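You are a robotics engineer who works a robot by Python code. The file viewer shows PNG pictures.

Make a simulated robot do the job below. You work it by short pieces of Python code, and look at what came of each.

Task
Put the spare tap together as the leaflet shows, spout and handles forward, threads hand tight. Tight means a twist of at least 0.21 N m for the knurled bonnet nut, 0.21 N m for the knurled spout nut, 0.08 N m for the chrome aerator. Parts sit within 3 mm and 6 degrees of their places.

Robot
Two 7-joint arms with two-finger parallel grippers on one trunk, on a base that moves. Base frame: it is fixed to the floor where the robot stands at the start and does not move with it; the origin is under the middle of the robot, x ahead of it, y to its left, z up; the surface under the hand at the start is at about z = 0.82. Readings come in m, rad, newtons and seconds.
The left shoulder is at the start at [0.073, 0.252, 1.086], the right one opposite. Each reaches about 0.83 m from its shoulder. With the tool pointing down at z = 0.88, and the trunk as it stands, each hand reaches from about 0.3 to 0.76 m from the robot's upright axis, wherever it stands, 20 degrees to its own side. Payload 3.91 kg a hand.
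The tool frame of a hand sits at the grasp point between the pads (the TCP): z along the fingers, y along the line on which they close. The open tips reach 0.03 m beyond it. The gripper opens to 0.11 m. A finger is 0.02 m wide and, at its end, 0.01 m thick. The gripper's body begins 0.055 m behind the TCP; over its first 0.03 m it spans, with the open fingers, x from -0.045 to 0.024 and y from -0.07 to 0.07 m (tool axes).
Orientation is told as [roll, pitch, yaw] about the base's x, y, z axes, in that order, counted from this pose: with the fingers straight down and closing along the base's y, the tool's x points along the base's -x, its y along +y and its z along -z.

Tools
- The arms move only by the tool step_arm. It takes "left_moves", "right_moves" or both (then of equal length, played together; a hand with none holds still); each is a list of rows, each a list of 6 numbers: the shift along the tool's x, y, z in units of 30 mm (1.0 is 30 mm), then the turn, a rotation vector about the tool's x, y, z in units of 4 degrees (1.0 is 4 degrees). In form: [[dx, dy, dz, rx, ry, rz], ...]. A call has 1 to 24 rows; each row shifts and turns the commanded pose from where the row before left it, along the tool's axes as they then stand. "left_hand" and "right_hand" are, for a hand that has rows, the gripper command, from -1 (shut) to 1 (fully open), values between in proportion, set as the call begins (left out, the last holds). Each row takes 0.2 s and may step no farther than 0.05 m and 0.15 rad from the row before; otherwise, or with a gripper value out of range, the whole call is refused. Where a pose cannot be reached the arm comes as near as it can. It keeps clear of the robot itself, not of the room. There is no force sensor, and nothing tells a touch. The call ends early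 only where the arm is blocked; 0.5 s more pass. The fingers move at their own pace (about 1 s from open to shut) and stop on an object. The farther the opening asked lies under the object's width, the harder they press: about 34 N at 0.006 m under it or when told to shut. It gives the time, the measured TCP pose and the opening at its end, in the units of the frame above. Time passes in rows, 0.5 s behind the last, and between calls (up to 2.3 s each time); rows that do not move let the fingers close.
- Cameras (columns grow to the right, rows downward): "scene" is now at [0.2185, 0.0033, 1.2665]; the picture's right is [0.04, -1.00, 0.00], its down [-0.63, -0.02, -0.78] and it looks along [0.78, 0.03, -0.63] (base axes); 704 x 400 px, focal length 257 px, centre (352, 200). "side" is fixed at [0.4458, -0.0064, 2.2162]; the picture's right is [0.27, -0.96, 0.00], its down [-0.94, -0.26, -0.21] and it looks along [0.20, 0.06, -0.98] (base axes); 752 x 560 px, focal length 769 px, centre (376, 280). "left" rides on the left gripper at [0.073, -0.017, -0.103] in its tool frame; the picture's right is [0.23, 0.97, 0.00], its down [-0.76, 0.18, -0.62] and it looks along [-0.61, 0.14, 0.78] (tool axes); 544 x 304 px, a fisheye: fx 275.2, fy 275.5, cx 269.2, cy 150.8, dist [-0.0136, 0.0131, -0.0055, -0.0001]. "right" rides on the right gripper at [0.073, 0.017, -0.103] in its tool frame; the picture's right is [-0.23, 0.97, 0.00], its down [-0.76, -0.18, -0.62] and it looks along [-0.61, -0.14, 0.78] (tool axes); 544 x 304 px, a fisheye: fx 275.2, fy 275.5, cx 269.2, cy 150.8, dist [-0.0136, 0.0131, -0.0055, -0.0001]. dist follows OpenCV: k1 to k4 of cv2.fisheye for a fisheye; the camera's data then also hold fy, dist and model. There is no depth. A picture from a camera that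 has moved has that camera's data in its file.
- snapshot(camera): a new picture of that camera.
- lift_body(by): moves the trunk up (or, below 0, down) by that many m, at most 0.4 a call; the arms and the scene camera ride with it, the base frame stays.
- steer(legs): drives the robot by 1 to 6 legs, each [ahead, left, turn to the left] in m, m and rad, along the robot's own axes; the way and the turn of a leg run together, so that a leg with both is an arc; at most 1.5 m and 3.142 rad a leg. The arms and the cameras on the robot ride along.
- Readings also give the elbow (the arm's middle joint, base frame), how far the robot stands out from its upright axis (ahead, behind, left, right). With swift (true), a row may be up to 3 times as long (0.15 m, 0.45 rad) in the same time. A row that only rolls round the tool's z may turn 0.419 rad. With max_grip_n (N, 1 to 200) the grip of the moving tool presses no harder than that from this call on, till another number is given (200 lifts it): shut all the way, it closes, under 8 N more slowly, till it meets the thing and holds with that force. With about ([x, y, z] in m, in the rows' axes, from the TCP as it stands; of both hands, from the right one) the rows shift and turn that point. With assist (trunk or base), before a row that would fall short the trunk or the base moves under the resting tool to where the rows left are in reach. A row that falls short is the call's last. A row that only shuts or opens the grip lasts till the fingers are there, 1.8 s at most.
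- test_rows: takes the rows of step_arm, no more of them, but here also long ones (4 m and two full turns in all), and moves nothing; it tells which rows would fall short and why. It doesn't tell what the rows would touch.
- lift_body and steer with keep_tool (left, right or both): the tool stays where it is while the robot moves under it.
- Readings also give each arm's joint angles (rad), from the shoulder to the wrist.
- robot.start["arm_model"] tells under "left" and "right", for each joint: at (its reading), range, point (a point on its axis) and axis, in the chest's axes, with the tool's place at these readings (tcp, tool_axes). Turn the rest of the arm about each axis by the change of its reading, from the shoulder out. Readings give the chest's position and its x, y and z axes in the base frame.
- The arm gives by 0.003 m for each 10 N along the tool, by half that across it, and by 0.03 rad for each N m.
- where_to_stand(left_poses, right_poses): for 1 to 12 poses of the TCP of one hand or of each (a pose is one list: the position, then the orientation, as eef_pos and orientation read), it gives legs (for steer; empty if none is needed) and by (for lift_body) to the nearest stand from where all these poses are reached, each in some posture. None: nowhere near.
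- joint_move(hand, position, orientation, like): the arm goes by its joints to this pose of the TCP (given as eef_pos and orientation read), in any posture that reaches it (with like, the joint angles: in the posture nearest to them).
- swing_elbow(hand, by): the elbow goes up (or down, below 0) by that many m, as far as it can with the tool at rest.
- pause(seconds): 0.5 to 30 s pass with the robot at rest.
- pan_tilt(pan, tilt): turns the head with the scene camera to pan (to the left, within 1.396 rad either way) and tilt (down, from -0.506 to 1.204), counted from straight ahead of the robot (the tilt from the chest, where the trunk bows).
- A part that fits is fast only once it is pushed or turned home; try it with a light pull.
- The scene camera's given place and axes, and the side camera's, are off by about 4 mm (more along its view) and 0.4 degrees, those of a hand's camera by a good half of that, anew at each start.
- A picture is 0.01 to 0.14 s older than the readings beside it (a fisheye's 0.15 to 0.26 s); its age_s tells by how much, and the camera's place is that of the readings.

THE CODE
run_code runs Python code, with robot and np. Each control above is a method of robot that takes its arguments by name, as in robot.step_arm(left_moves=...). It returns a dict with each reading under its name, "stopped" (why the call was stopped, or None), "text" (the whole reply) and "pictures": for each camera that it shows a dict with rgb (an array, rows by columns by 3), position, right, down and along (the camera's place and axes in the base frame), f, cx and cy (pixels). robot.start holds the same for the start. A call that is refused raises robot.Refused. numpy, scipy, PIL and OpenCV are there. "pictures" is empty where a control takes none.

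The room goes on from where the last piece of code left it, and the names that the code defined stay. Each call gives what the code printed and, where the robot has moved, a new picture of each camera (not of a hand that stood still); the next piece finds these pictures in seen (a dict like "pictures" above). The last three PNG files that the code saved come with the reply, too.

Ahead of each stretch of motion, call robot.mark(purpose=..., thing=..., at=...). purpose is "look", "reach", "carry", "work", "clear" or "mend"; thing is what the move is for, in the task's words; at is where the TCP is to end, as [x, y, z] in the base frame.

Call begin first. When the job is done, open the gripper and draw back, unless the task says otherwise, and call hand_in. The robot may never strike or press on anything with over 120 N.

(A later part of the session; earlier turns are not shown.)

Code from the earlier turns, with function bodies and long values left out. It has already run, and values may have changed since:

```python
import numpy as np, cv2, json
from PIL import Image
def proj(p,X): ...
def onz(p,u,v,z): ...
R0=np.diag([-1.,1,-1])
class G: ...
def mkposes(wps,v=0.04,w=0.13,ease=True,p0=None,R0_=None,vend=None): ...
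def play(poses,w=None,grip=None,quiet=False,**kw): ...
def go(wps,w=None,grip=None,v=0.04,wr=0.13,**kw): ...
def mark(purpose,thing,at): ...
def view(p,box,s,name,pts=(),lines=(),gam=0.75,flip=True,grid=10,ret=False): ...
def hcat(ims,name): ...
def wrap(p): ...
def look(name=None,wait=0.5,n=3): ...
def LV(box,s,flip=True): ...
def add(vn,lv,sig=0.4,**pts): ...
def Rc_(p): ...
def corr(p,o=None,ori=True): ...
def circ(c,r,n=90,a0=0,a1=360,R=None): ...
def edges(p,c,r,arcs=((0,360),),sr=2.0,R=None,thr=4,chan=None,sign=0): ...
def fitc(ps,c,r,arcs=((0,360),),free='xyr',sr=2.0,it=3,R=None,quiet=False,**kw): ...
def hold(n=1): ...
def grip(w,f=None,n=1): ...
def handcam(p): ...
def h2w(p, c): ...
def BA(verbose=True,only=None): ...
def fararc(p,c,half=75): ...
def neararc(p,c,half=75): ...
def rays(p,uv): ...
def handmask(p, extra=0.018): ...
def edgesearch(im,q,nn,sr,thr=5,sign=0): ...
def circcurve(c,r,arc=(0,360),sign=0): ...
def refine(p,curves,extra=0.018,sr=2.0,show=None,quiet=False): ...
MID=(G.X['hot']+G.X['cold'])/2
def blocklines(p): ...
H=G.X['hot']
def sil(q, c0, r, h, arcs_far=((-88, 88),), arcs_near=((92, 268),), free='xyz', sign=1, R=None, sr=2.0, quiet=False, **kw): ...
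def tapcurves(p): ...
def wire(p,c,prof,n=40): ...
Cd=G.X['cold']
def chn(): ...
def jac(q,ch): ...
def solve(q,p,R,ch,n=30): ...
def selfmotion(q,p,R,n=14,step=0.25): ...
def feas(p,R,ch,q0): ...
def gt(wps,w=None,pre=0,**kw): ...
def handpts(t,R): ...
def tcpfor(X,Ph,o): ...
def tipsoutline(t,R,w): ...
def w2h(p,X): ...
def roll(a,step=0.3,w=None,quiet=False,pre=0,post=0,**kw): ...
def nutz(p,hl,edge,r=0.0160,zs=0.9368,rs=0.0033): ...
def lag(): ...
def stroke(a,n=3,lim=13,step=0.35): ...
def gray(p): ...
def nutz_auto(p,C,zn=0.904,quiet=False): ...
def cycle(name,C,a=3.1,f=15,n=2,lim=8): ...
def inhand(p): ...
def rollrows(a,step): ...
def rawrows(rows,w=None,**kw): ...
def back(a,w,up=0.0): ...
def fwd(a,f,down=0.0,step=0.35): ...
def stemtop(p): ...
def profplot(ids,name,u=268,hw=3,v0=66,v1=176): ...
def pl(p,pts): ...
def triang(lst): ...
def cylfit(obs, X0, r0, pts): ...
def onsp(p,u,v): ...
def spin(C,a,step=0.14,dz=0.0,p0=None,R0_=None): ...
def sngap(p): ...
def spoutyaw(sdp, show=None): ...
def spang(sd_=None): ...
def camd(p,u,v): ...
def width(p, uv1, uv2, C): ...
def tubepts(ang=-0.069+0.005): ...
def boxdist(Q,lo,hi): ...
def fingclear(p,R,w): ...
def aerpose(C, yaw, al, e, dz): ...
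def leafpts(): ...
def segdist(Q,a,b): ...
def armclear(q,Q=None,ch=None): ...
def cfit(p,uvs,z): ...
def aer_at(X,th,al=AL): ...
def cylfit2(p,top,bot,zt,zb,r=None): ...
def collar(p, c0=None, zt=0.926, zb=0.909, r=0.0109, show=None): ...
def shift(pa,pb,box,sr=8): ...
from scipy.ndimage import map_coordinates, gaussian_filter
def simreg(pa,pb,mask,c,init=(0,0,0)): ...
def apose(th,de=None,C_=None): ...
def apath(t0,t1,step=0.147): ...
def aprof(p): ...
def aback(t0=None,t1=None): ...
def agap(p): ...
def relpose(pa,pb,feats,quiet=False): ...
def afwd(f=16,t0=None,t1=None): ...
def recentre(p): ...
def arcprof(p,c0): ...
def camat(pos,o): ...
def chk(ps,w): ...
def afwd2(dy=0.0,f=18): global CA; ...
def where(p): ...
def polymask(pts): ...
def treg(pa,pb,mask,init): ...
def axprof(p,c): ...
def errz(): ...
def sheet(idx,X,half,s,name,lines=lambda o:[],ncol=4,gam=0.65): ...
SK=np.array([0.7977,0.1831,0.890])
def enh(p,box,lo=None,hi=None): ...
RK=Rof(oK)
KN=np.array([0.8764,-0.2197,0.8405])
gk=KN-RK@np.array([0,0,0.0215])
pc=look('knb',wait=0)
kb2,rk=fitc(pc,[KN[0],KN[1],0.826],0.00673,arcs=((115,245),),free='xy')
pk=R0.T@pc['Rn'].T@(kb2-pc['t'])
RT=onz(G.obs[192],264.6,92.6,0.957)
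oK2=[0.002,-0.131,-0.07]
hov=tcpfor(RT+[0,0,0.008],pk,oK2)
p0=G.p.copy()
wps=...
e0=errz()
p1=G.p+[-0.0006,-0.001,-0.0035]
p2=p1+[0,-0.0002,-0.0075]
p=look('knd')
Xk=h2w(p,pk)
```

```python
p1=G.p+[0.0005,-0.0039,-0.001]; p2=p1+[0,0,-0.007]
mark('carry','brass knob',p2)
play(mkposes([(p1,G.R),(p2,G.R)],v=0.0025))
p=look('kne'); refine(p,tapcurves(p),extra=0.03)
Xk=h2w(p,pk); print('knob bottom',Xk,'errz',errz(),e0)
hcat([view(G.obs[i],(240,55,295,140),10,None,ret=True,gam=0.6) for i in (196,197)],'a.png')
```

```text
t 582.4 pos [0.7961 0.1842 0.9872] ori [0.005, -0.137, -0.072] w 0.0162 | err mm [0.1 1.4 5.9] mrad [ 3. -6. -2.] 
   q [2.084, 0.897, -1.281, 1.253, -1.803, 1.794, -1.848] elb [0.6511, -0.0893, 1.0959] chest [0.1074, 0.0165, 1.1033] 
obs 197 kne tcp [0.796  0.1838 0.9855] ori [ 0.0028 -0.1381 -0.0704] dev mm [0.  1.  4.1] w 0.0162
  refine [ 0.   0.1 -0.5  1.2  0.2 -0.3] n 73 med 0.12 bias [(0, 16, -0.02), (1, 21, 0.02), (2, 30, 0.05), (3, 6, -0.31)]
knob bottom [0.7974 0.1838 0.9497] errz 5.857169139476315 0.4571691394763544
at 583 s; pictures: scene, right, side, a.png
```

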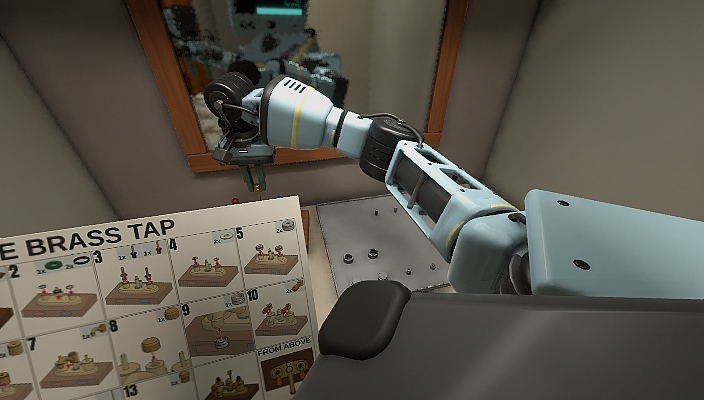

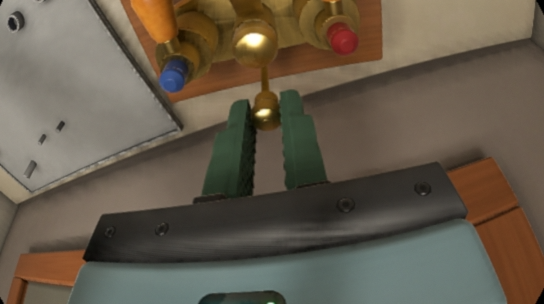

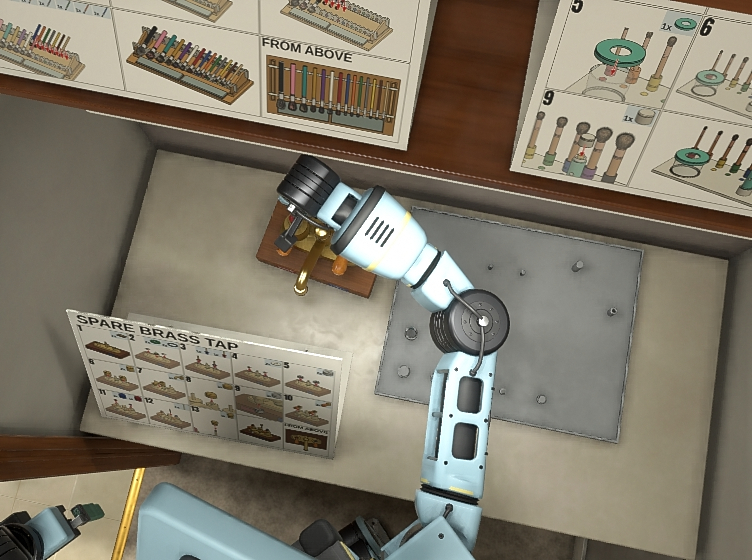

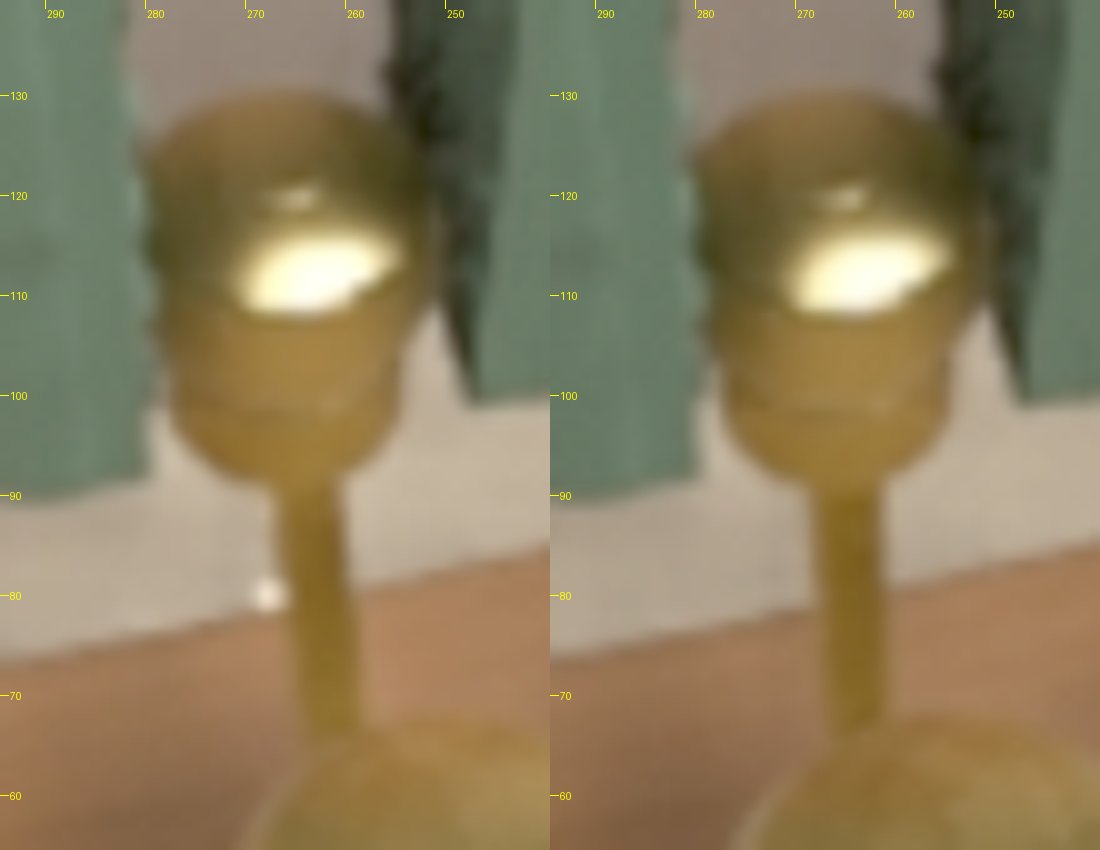

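```python
tgt=G.p+[0.0002,-0.0002,0.0046]
mark('carry','brass knob',tgt)
play([(G.p+[0.0001,-0.0001,0.0025],G.R),(tgt,G.R)])
p=look('knf'); refine(p,tapcurves(p),extra=0.03)
Xk=h2w(p,pk); print('knob bottom',Xk,'errz',errz(),e0)
view(p,(240,45,295,140),10,'a.png',gam=0.6,lines=[proj(p,[[SK[0],SK[1],z] for z in np.arange(0.89,0.95,0.004)])]+wire(p,SK,[(0.9497,0.00673)],30)+wire(p,MID,[(0.925,0.0135)]))
```

```text
t 583.6 pos [0.797 0.183 0.987] ori [0.001, -0.132, -0.069] w 0.0162 | err mm [0.8 0.4 1.1] mrad [-1. -1.  1.] 
   q [2.086, 0.897, -1.281, 1.251, -1.801, 1.798, -1.848] elb [0.6511, -0.0893, 1.0959] chest [0.1088, 0.0169, 1.102] 
obs 198 knf tcp [0.7968 0.1831 0.9861] ori [ 0.0027 -0.1341 -0.0707] dev mm [0.7 0.5 0.2] w 0.0162
  refine [-0.3 -0.1 -0.9  0.4  0.5 -0.3] n 75 med 0.14 bias [(0, 16, 0.07), (1, 22, 0.02), (2, 32, 0.04), (3, 5, -0.12)]
knob bottom [0.7977 0.1829 0.9499] errz 1.0571691394762883 0.4571691394763544
at 584 s; pictures: scene, side, a.png
```

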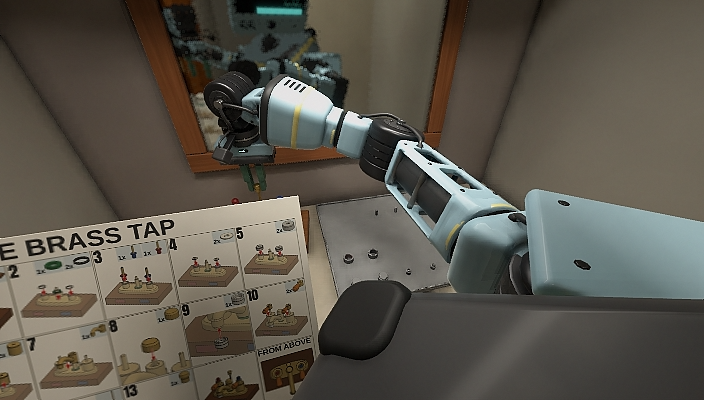

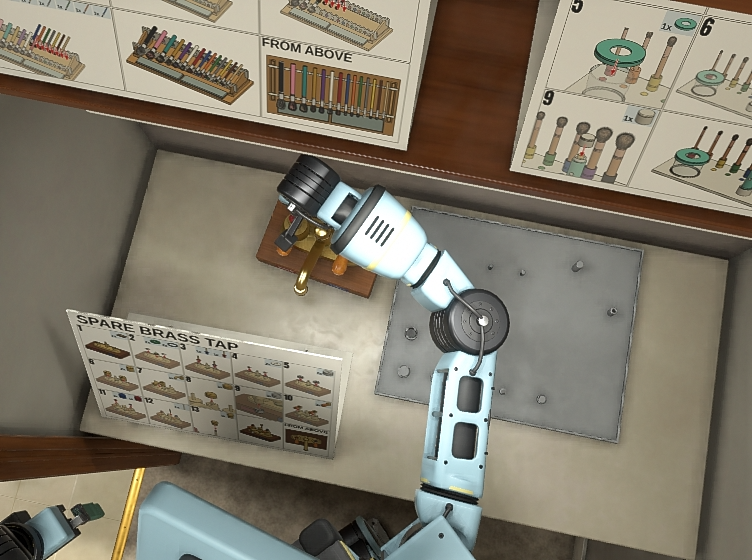

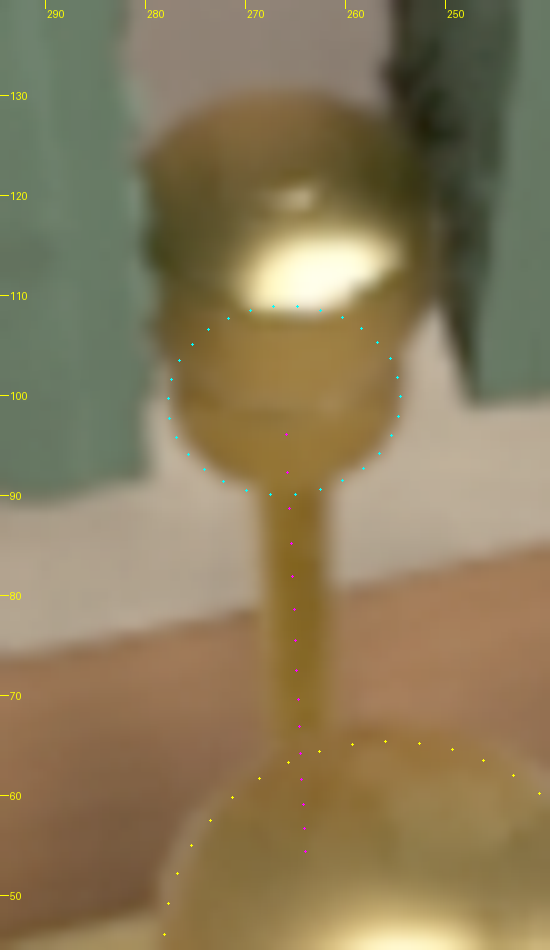

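```python
mark('clear','brass knob',G.p)
play(hold(1),w=0.034)
p=look('kng',wait=1.0); refine(p,tapcurves(p),extra=0.03)
view(p,(230,45,305,140),10,'a.png',gam=0.6,lines=[proj(p,[[SK[0],SK[1],z] for z in np.arange(0.89,0.95,0.004)])]+wire(p,SK,[(0.9497,0.00673)],30)+wire(p,MID,[(0.925,0.0135)]))
try: fitc(p,[SK[0],SK[1],0.9497],0.00673,arcs=((110,160),(200,250)),free='xy',sr=4)
except Exception as e: print(e)
```

```text
t 584.8 pos [0.7974 0.1832 0.9867] ori [0.003, -0.136, -0.069] w 0.0347 | err mm [1.2 0.6 0.8] mrad [ 1. -5.  1.] 
   q [2.086, 0.897, -1.281, 1.251, -1.801, 1.796, -1.85] elb [0.6511, -0.0893, 1.0959] chest [0.1089, 0.017, 1.102] 
obs 199 kng tcp [0.7978 0.1833 0.9858] ori [ 0.0008 -0.1357 -0.0704] dev mm [ 1.6  0.6 -0.1] w 0.0347
  refine [-0.8  0.1 -1.1  1.   1.1 -0.3] n 76 med 0.15 bias [(0, 16, 0.07), (1, 23, 0.02), (2, 31, 0.09), (3, 6, -0.28)]
  circle [0.7984 0.1828 0.9497] dia 13.46 n 23 med 0.07
at 586 s; pictures: scene, right, side, a.png
```

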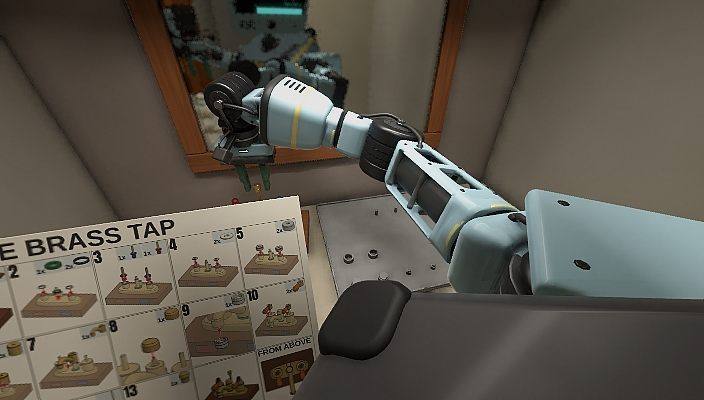

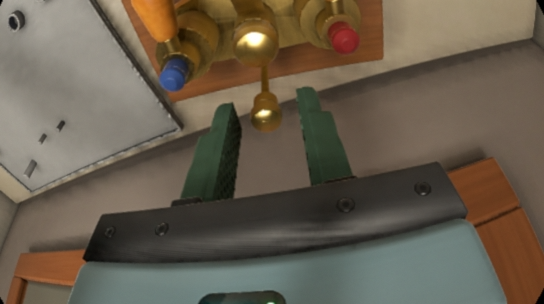

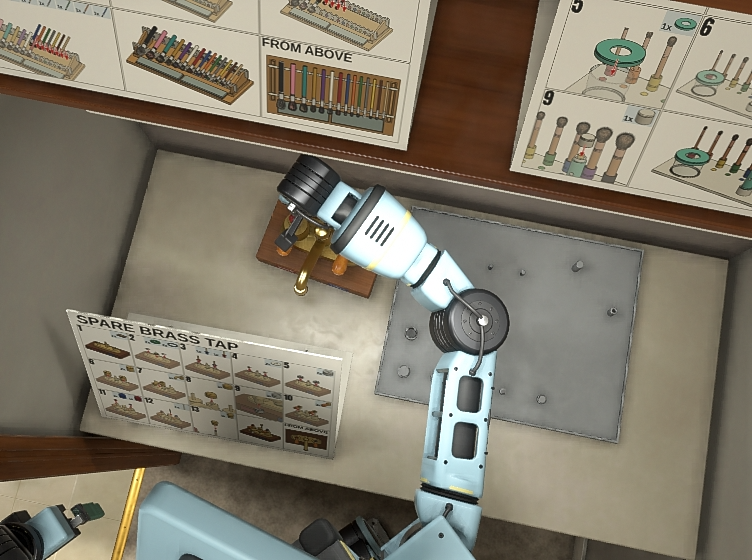

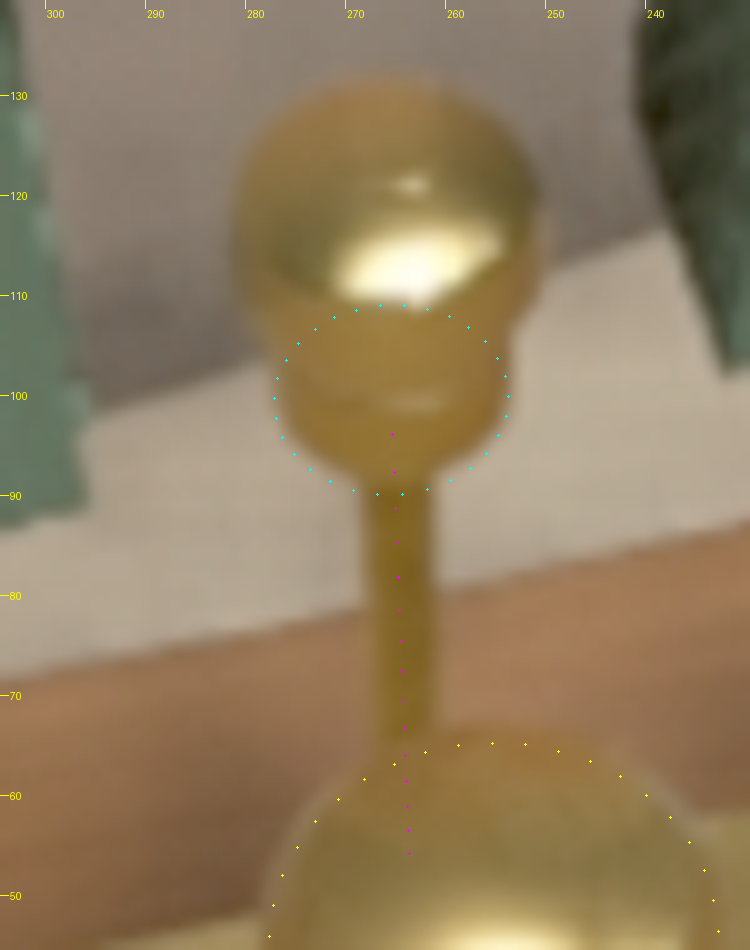

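```python
p0=G.p.copy(); tgt=np.array([0.74,-0.02,1.0])
mark('clear','brass knob',tgt)
gt([(p0+[-0.004,0,0.014],None),(p0+[-0.018,0,0.03],None),((0.76,0.12,1.018),[0,-0.12,0.1]),(tgt,[0,-0.1,0.45])],w=0.05,v=0.035)
p=look('final',wait=2.0); refine(p,tapcurves(p),extra=0.03)
u,v=proj(p,[0.75,0.185,0.91]); print(u,v)
view(p,(max(0,u-100),0,min(544,u+100),190),6,'a.png',gam=0.7)
sd=robot.snapshot(camera='side')['pictures']['side']
Image.fromarray(sd['rgb'][185:305,250:400]).resize((1200,960),Image.BICUBIC).save('b.png')
print(spang(sd))
```

```text
t 588.0 pos [ 0.7394 -0.0189  1.0001] ori [0.004, -0.104, 0.452] w 0.0504 | err mm [-0.6  1.1  0.1] mrad [ 5. -2.  2.] 
   q [2.011, 1.55, -1.157, 1.878, -1.55, 1.798, -2.356] elb [0.6032, -0.295, 1.0937] chest [0.1093, 0.0187, 1.0953] 
obs 200 final tcp [ 0.7396 -0.0172  0.9989] ori [ 0.002  -0.1035  0.4498] dev mm [-0.4  2.8 -1.1] w 0.0504
  refine [-0.1 -0.3 -0.4 -1.3  0.3  0.1] n 30 med 0.18 bias [(0, 13, 0.12), (1, 12, 0.05), (2, 5, 0.11)]
455.096980155408 120.72373125087212
(np.float64(300.41), np.float64(287.96), np.float64(123.7))
at 590 s; pictures: scene, right, side, a.png, b.png
```

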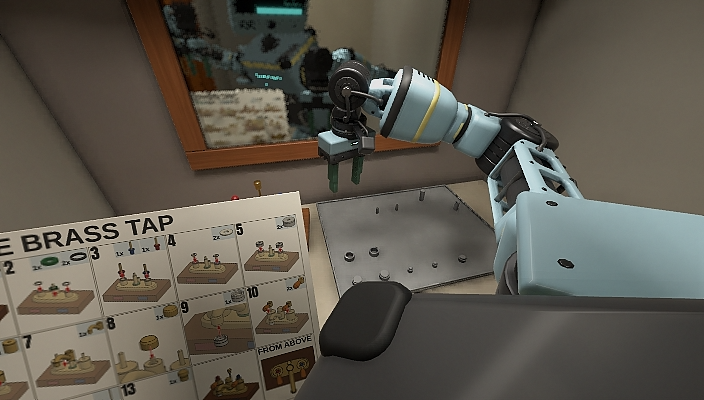

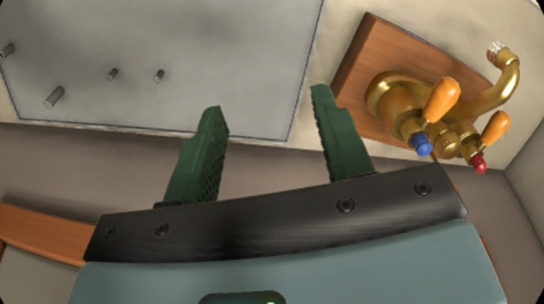

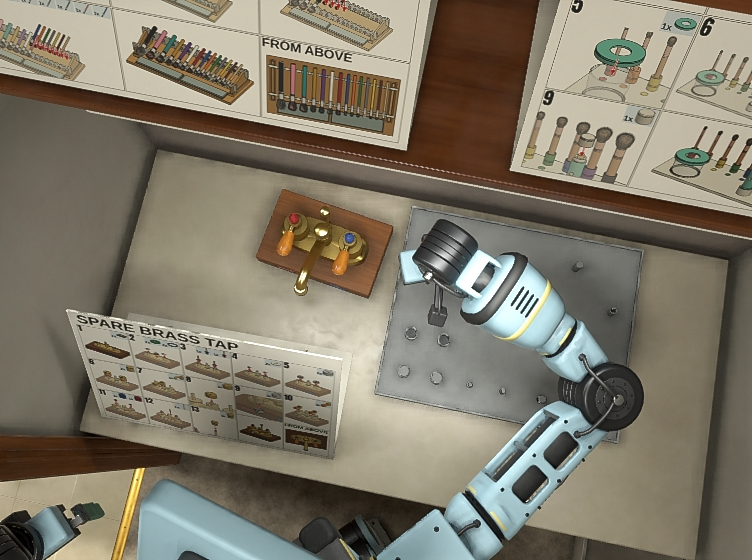

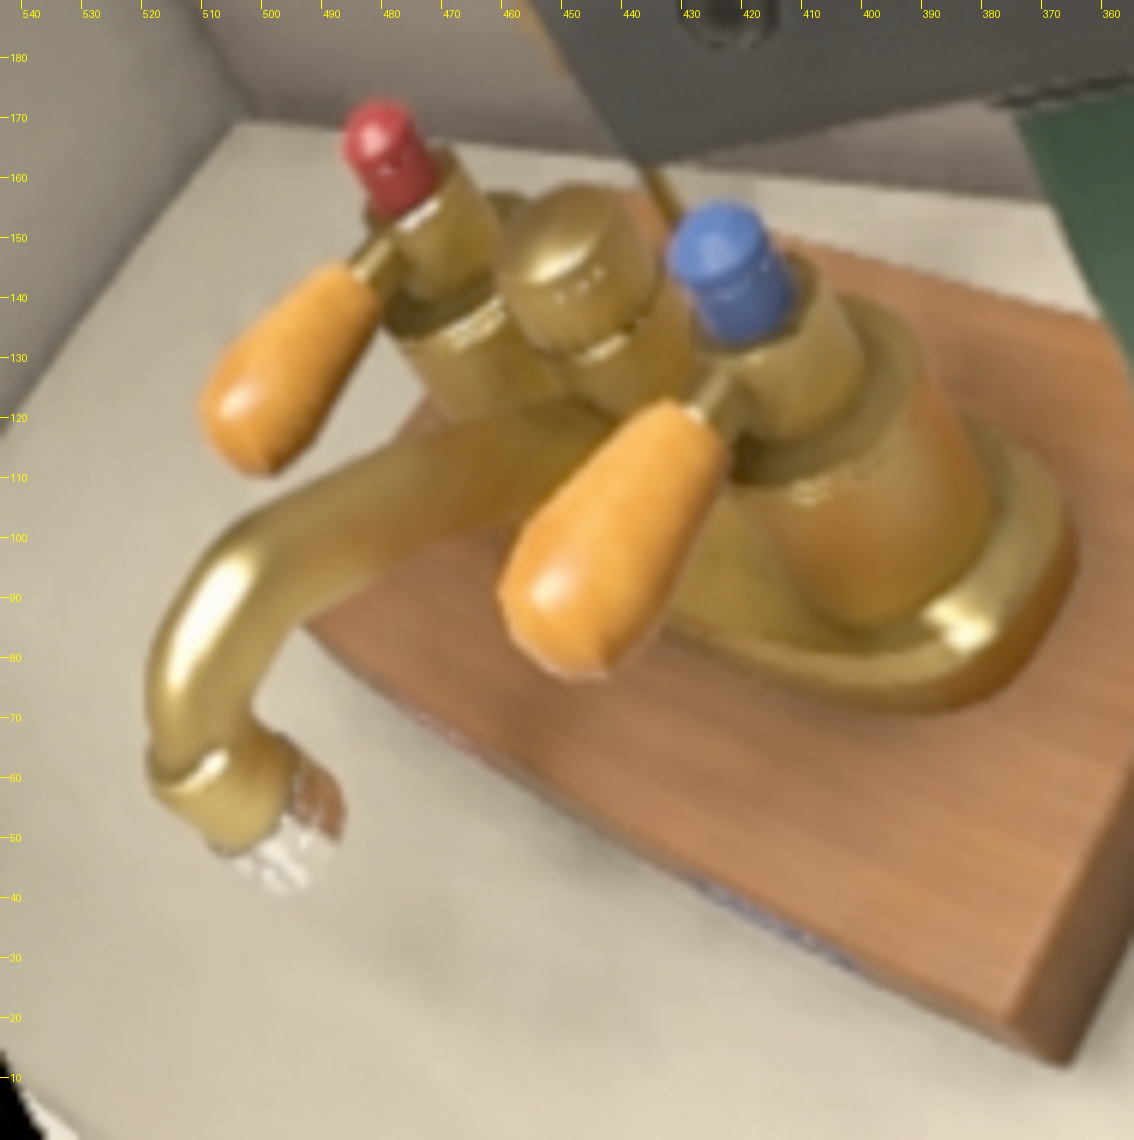

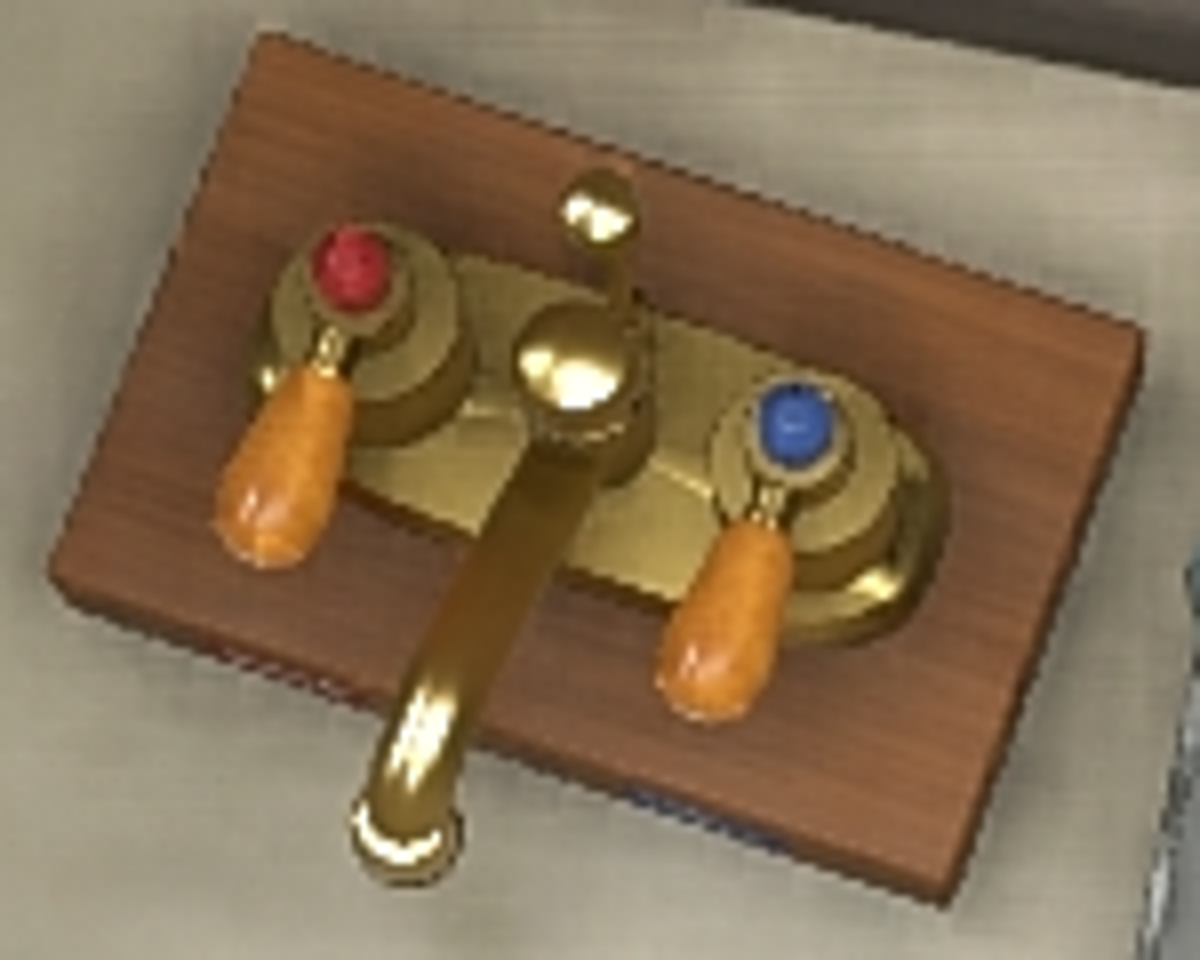

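```python
im=sd['rgb'].astype(float)
def cen(mask,box):
    x0,y0,x1,y1=box; mm=mask[y0:y1,x0:x1]; vv,uu=np.mgrid[y0:y1,x0:x1]; return (mm*uu).sum()/mm.sum(),(mm*vv).sum()/mm.sum()
red=np.clip((im[...,0]-1.8*im[...,1]-10)/20,0,1); blue=np.clip((im[...,2]-im[...,0]-10)/30,0,1)
orange=np.clip((im[...,0]-165)/25,0,1)*np.clip((im[...,0]-im[...,2]-30)/20,0,1)
rc=onz(sd,*cen(red,(286,210,302,227)),0.938); bc=onz(sd,*cen(blue,(342,230,357,246)),0.938)
ho=onz(sd,*cen(orange,(274,233,296,258)),0.920); co=onz(sd,*cen(orange,(329,251,351,277)),0.920)
ax_=(rc-bc)[:2]; fwdang=np.degrees(np.arctan2(ax_[1],ax_[0]))+90
for nme,a_,b_ in (('hot',rc,ho),('cold',bc,co)):
    d=(b_-a_)[:2]; print(nme,'handle off forward by deg',round((np.degrees(np.arctan2(d[1],d[0]))-fwdang+180)%360-180,1))
kn=onz(sd,324.4,210.6,0.9645); mid=(rc+bc)/2; print('knob from socket axis mm',((kn-mid)[:2]-(SK[:2]-(H[:2]+Cd[:2])/2))*1000)
st=robot.start['pictures']; print(st.keys())
sc=robot.snapshot(camera='scene')['pictures']['scene']
Image.fromarray(sc['rgb'][280:400,120:330]).resize((1260,720),Image.BICUBIC).save('a.png')
Image.fromarray(sd['rgb'][305:465,60:360]).resize((1500,800),Image.BICUBIC).save('b.png')
```

```text
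hot handle off forward by deg 0.3
cold handle off forward by deg -3.1
knob from socket axis mm [0.3059 0.7644]
dict_keys(['scene', 'right', 'left', 'side'])
at 590 s; pictures: a.png, b.png
```

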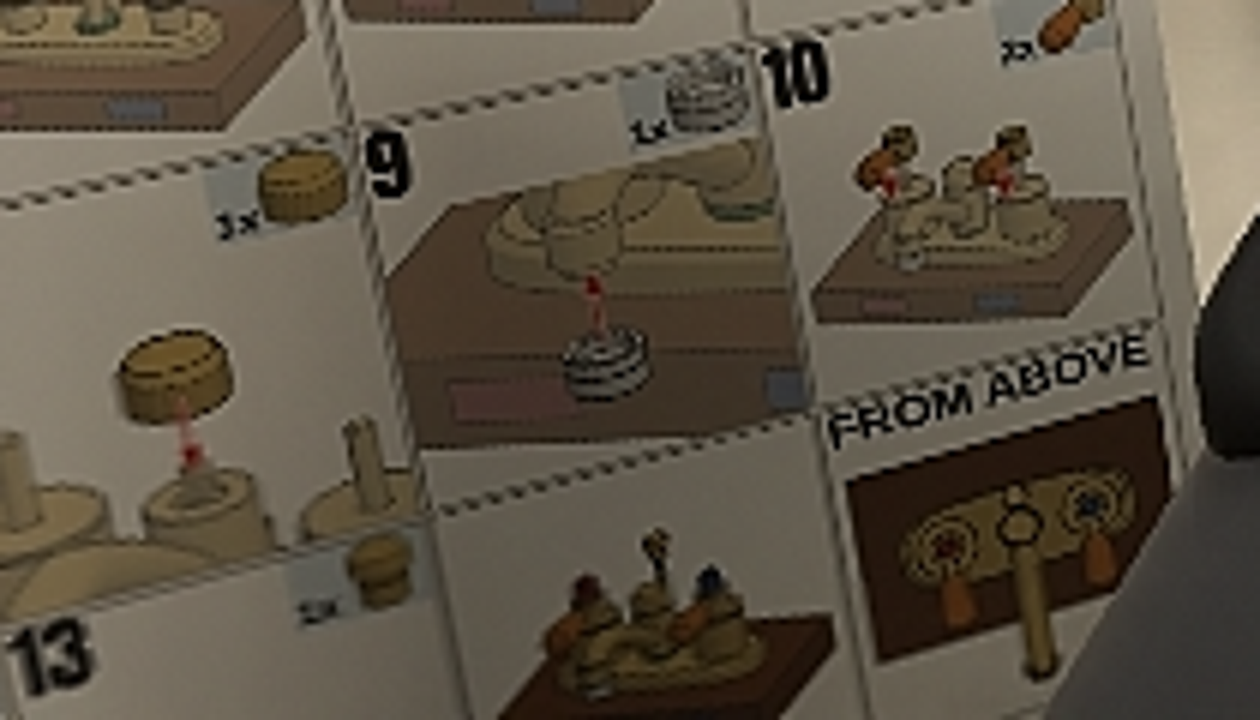

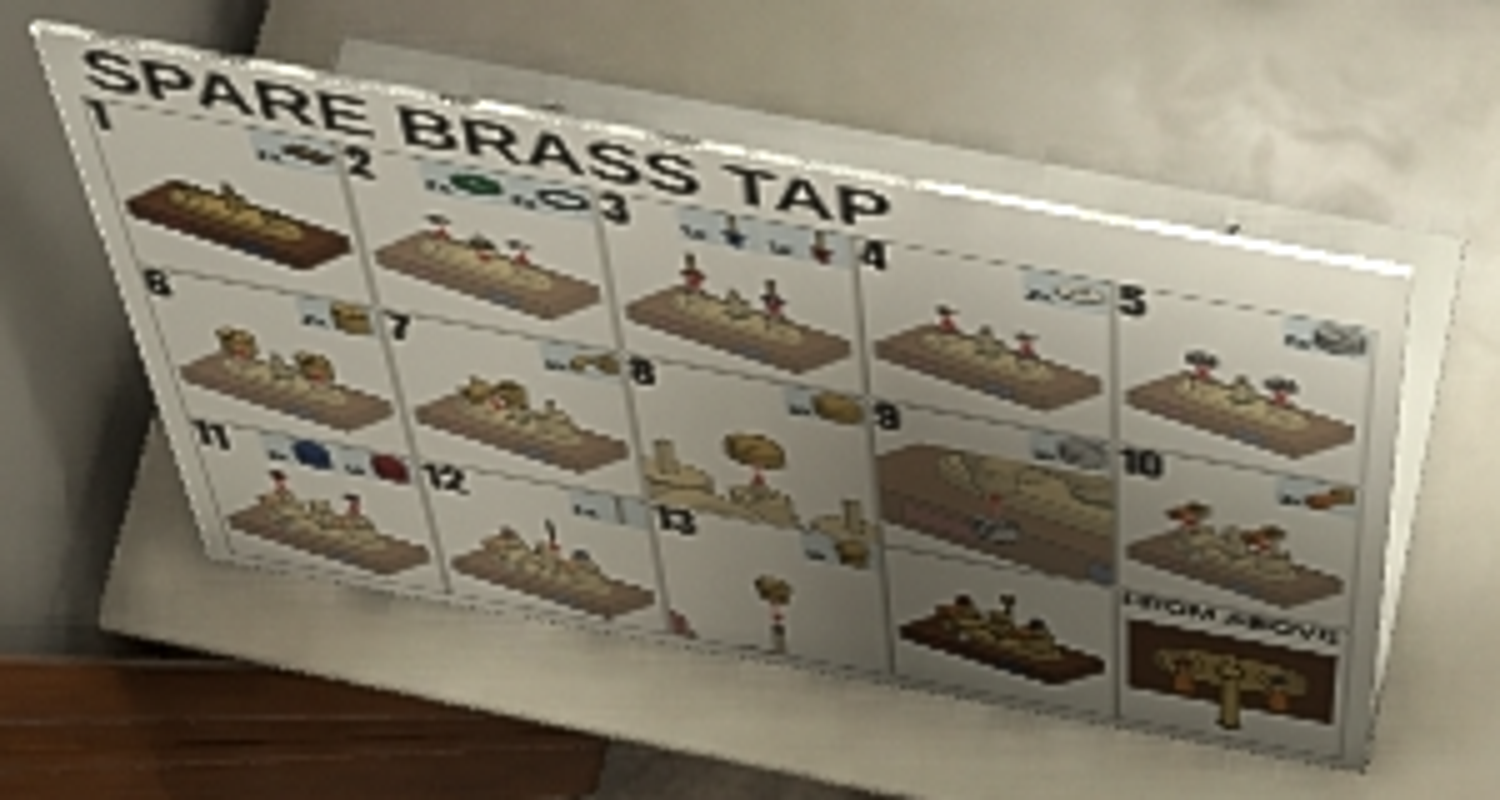

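```python
f_=np.array([-0.9976,0.069,0]); l_=np.array([-0.069,-0.9976,0])
def heading(o,hub,zs,ss,thr=None):
    g=o['rgb'].astype(float); sc_=(g[...,0]-g[...,2])/(g.sum(2)+1); br=g[...,0]
    out=[]
    for s in ss:
        t=np.arange(-0.018,0.018,0.0002); X=np.array([hub[0],hub[1],zs])+f_*s+l_*t[:,None]
        uv=proj(o,X); rgbs=np.stack([map_coordinates(g[...,k],[uv[:,1],uv[:,0]],order=1) for k in range(3)],1)
        d=np.linalg.norm(rgbs[4:]-rgbs[:-4],axis=1); tt=t[2:-2]
        a=tt[(tt<-0.005)][np.argmax(d[tt<-0.005])]; b=tt[tt>0.005][np.argmax(d[tt>0.005])]
        out.append((round(s*1000),round((a+b)*500,1),round((b-a)*1000,1)))
    return out
off=(rc+bc)/2-np.array([(H[0]+Cd[0])/2,(H[1]+Cd[1])/2,0.938]); print(off)
for nme,hub in (('hot',H),('cold',Cd)):
    print(nme,'side',heading(sd,hub+off,0.919,(0.03,0.038,0.045,0.05,0.055)))
    print(nme,'hand',heading(G.obs[200],hub,0.919,(0.03,0.038,0.045,0.05,0.055)))
L=[proj(sd,[np.array([h[0],h[1],0.919])+off+f_*s for s in np.arange(0,0.066,0.003)]) for h in (H,Cd)]
view(dict(sd),(265,200,370,290),11,'a.png',flip=False,gam=1,lines=L)
o=G.obs[200]; L=[proj(o,[np.array([h[0],h[1],0.919])+f_*s for s in np.arange(0,0.066,0.003)]) for h in (H,Cd)]
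view(o,(400,65,520,180),8,'b.png',gam=0.8,lines=L)
```

```text
[-0.     -0.0026  0.    ]
hot side [(30, np.float64(-1.3), np.float64(19.8)), (38, np.float64(-0.9), np.float64(22.2)), (45, np.float64(-1.1), np.float64(24.2)), (50, np.float64(2.3), np.float64(17.8)), (55, np.float64(1.6), np.float64(17.2))]
hot hand [(30, np.float64(4.0), np.float64(18.0)), (38, np.float64(4.9), np.float64(20.6)), (45, np.float64(4.9), np.float64(23.8)), (50, np.float64(-0.1), np.float64(35.0)), (55, np.float64(0.3), np.float64(34.2))]
cold side [(30, np.float64(-0.9), np.float64(19.4)), (38, np.float64(-1.5), np.float64(20.6)), (45, np.float64(-1.2), np.float64(24.4)), (50, np.float64(1.7), np.float64(17.4)), (55, np.float64(1.6), np.float64(17.2))]
cold hand [(30, np.float64(-4.0), np.float64(27.2)), (38, np.float64(-0.5), np.float64(14.2)), (45, np.float64(-2.2), np.float64(20.4)), (50, np.float64(-2.5), np.float64(21.8)), (55, np.float64(-1.7), np.float64(20.6))]
at 590 s; pictures: a.png, b.png
```

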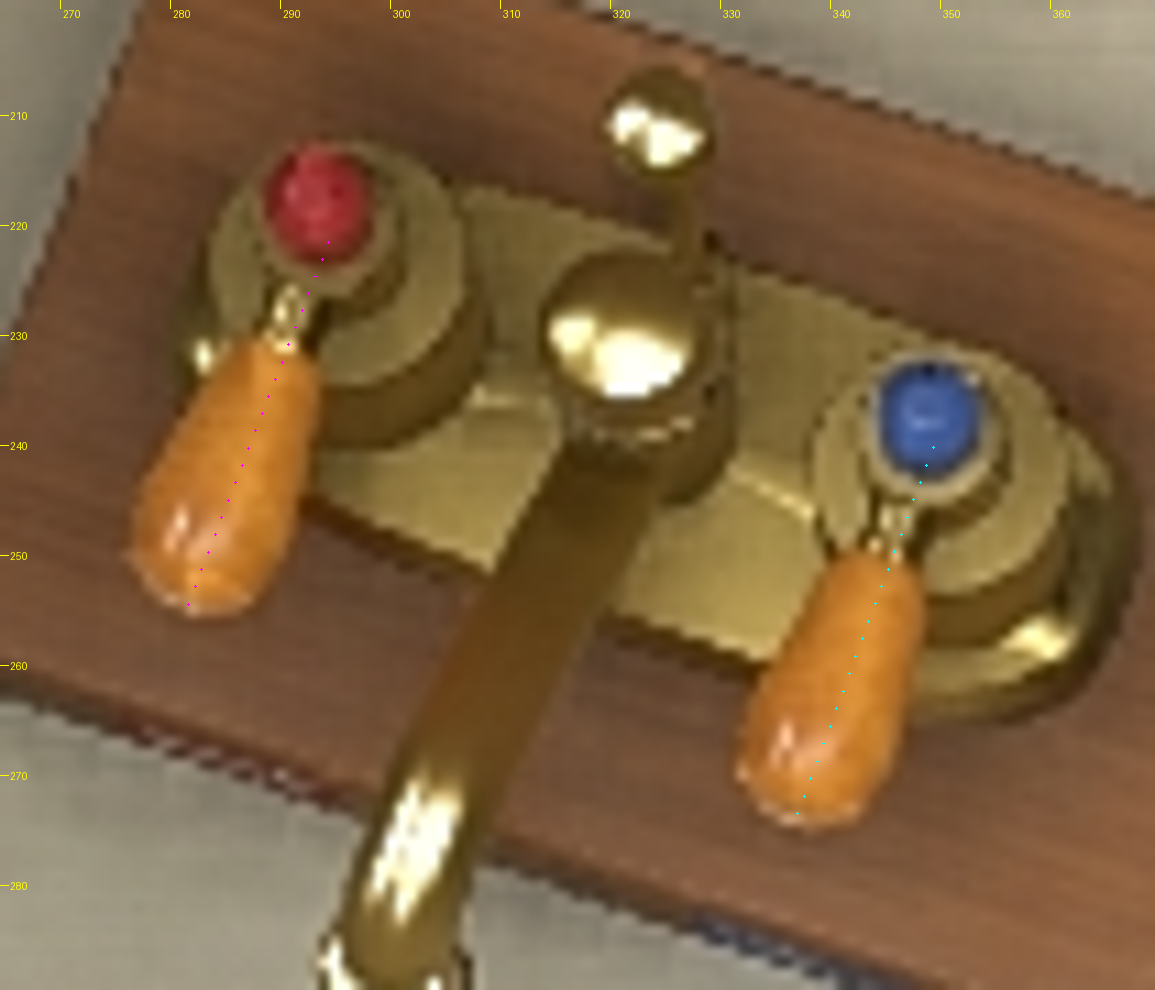

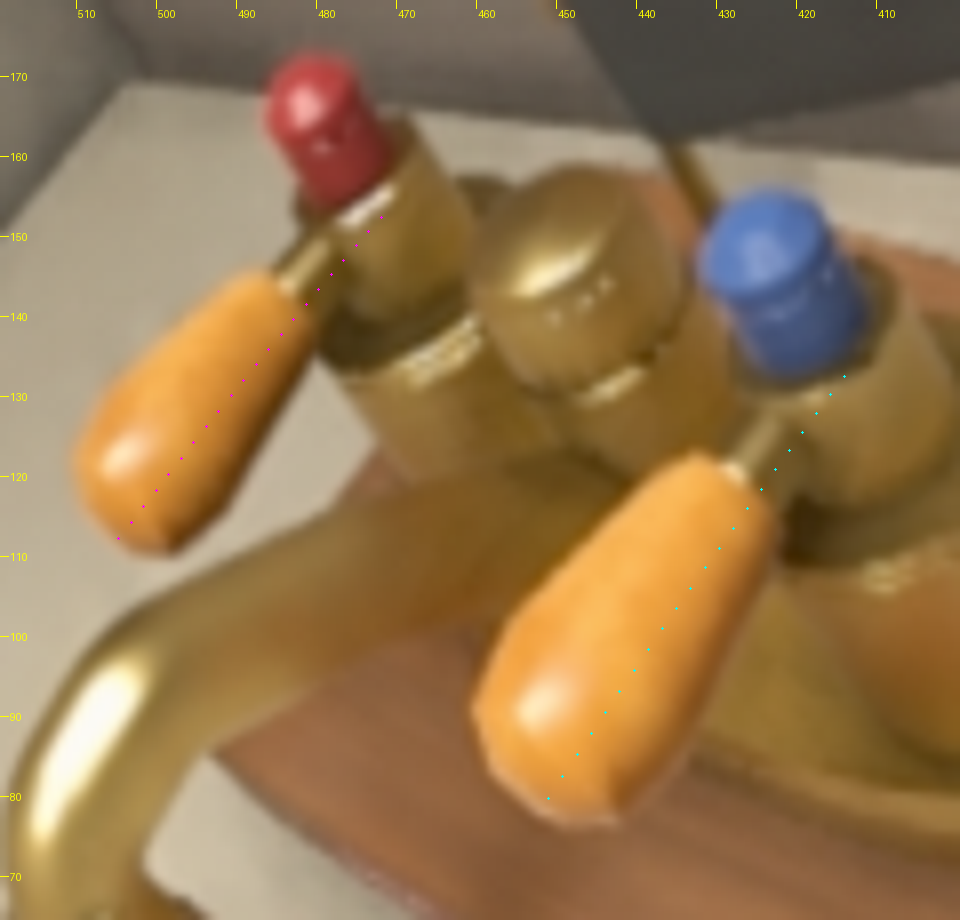

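Request:
hand_in()

```text
Handed in.
```

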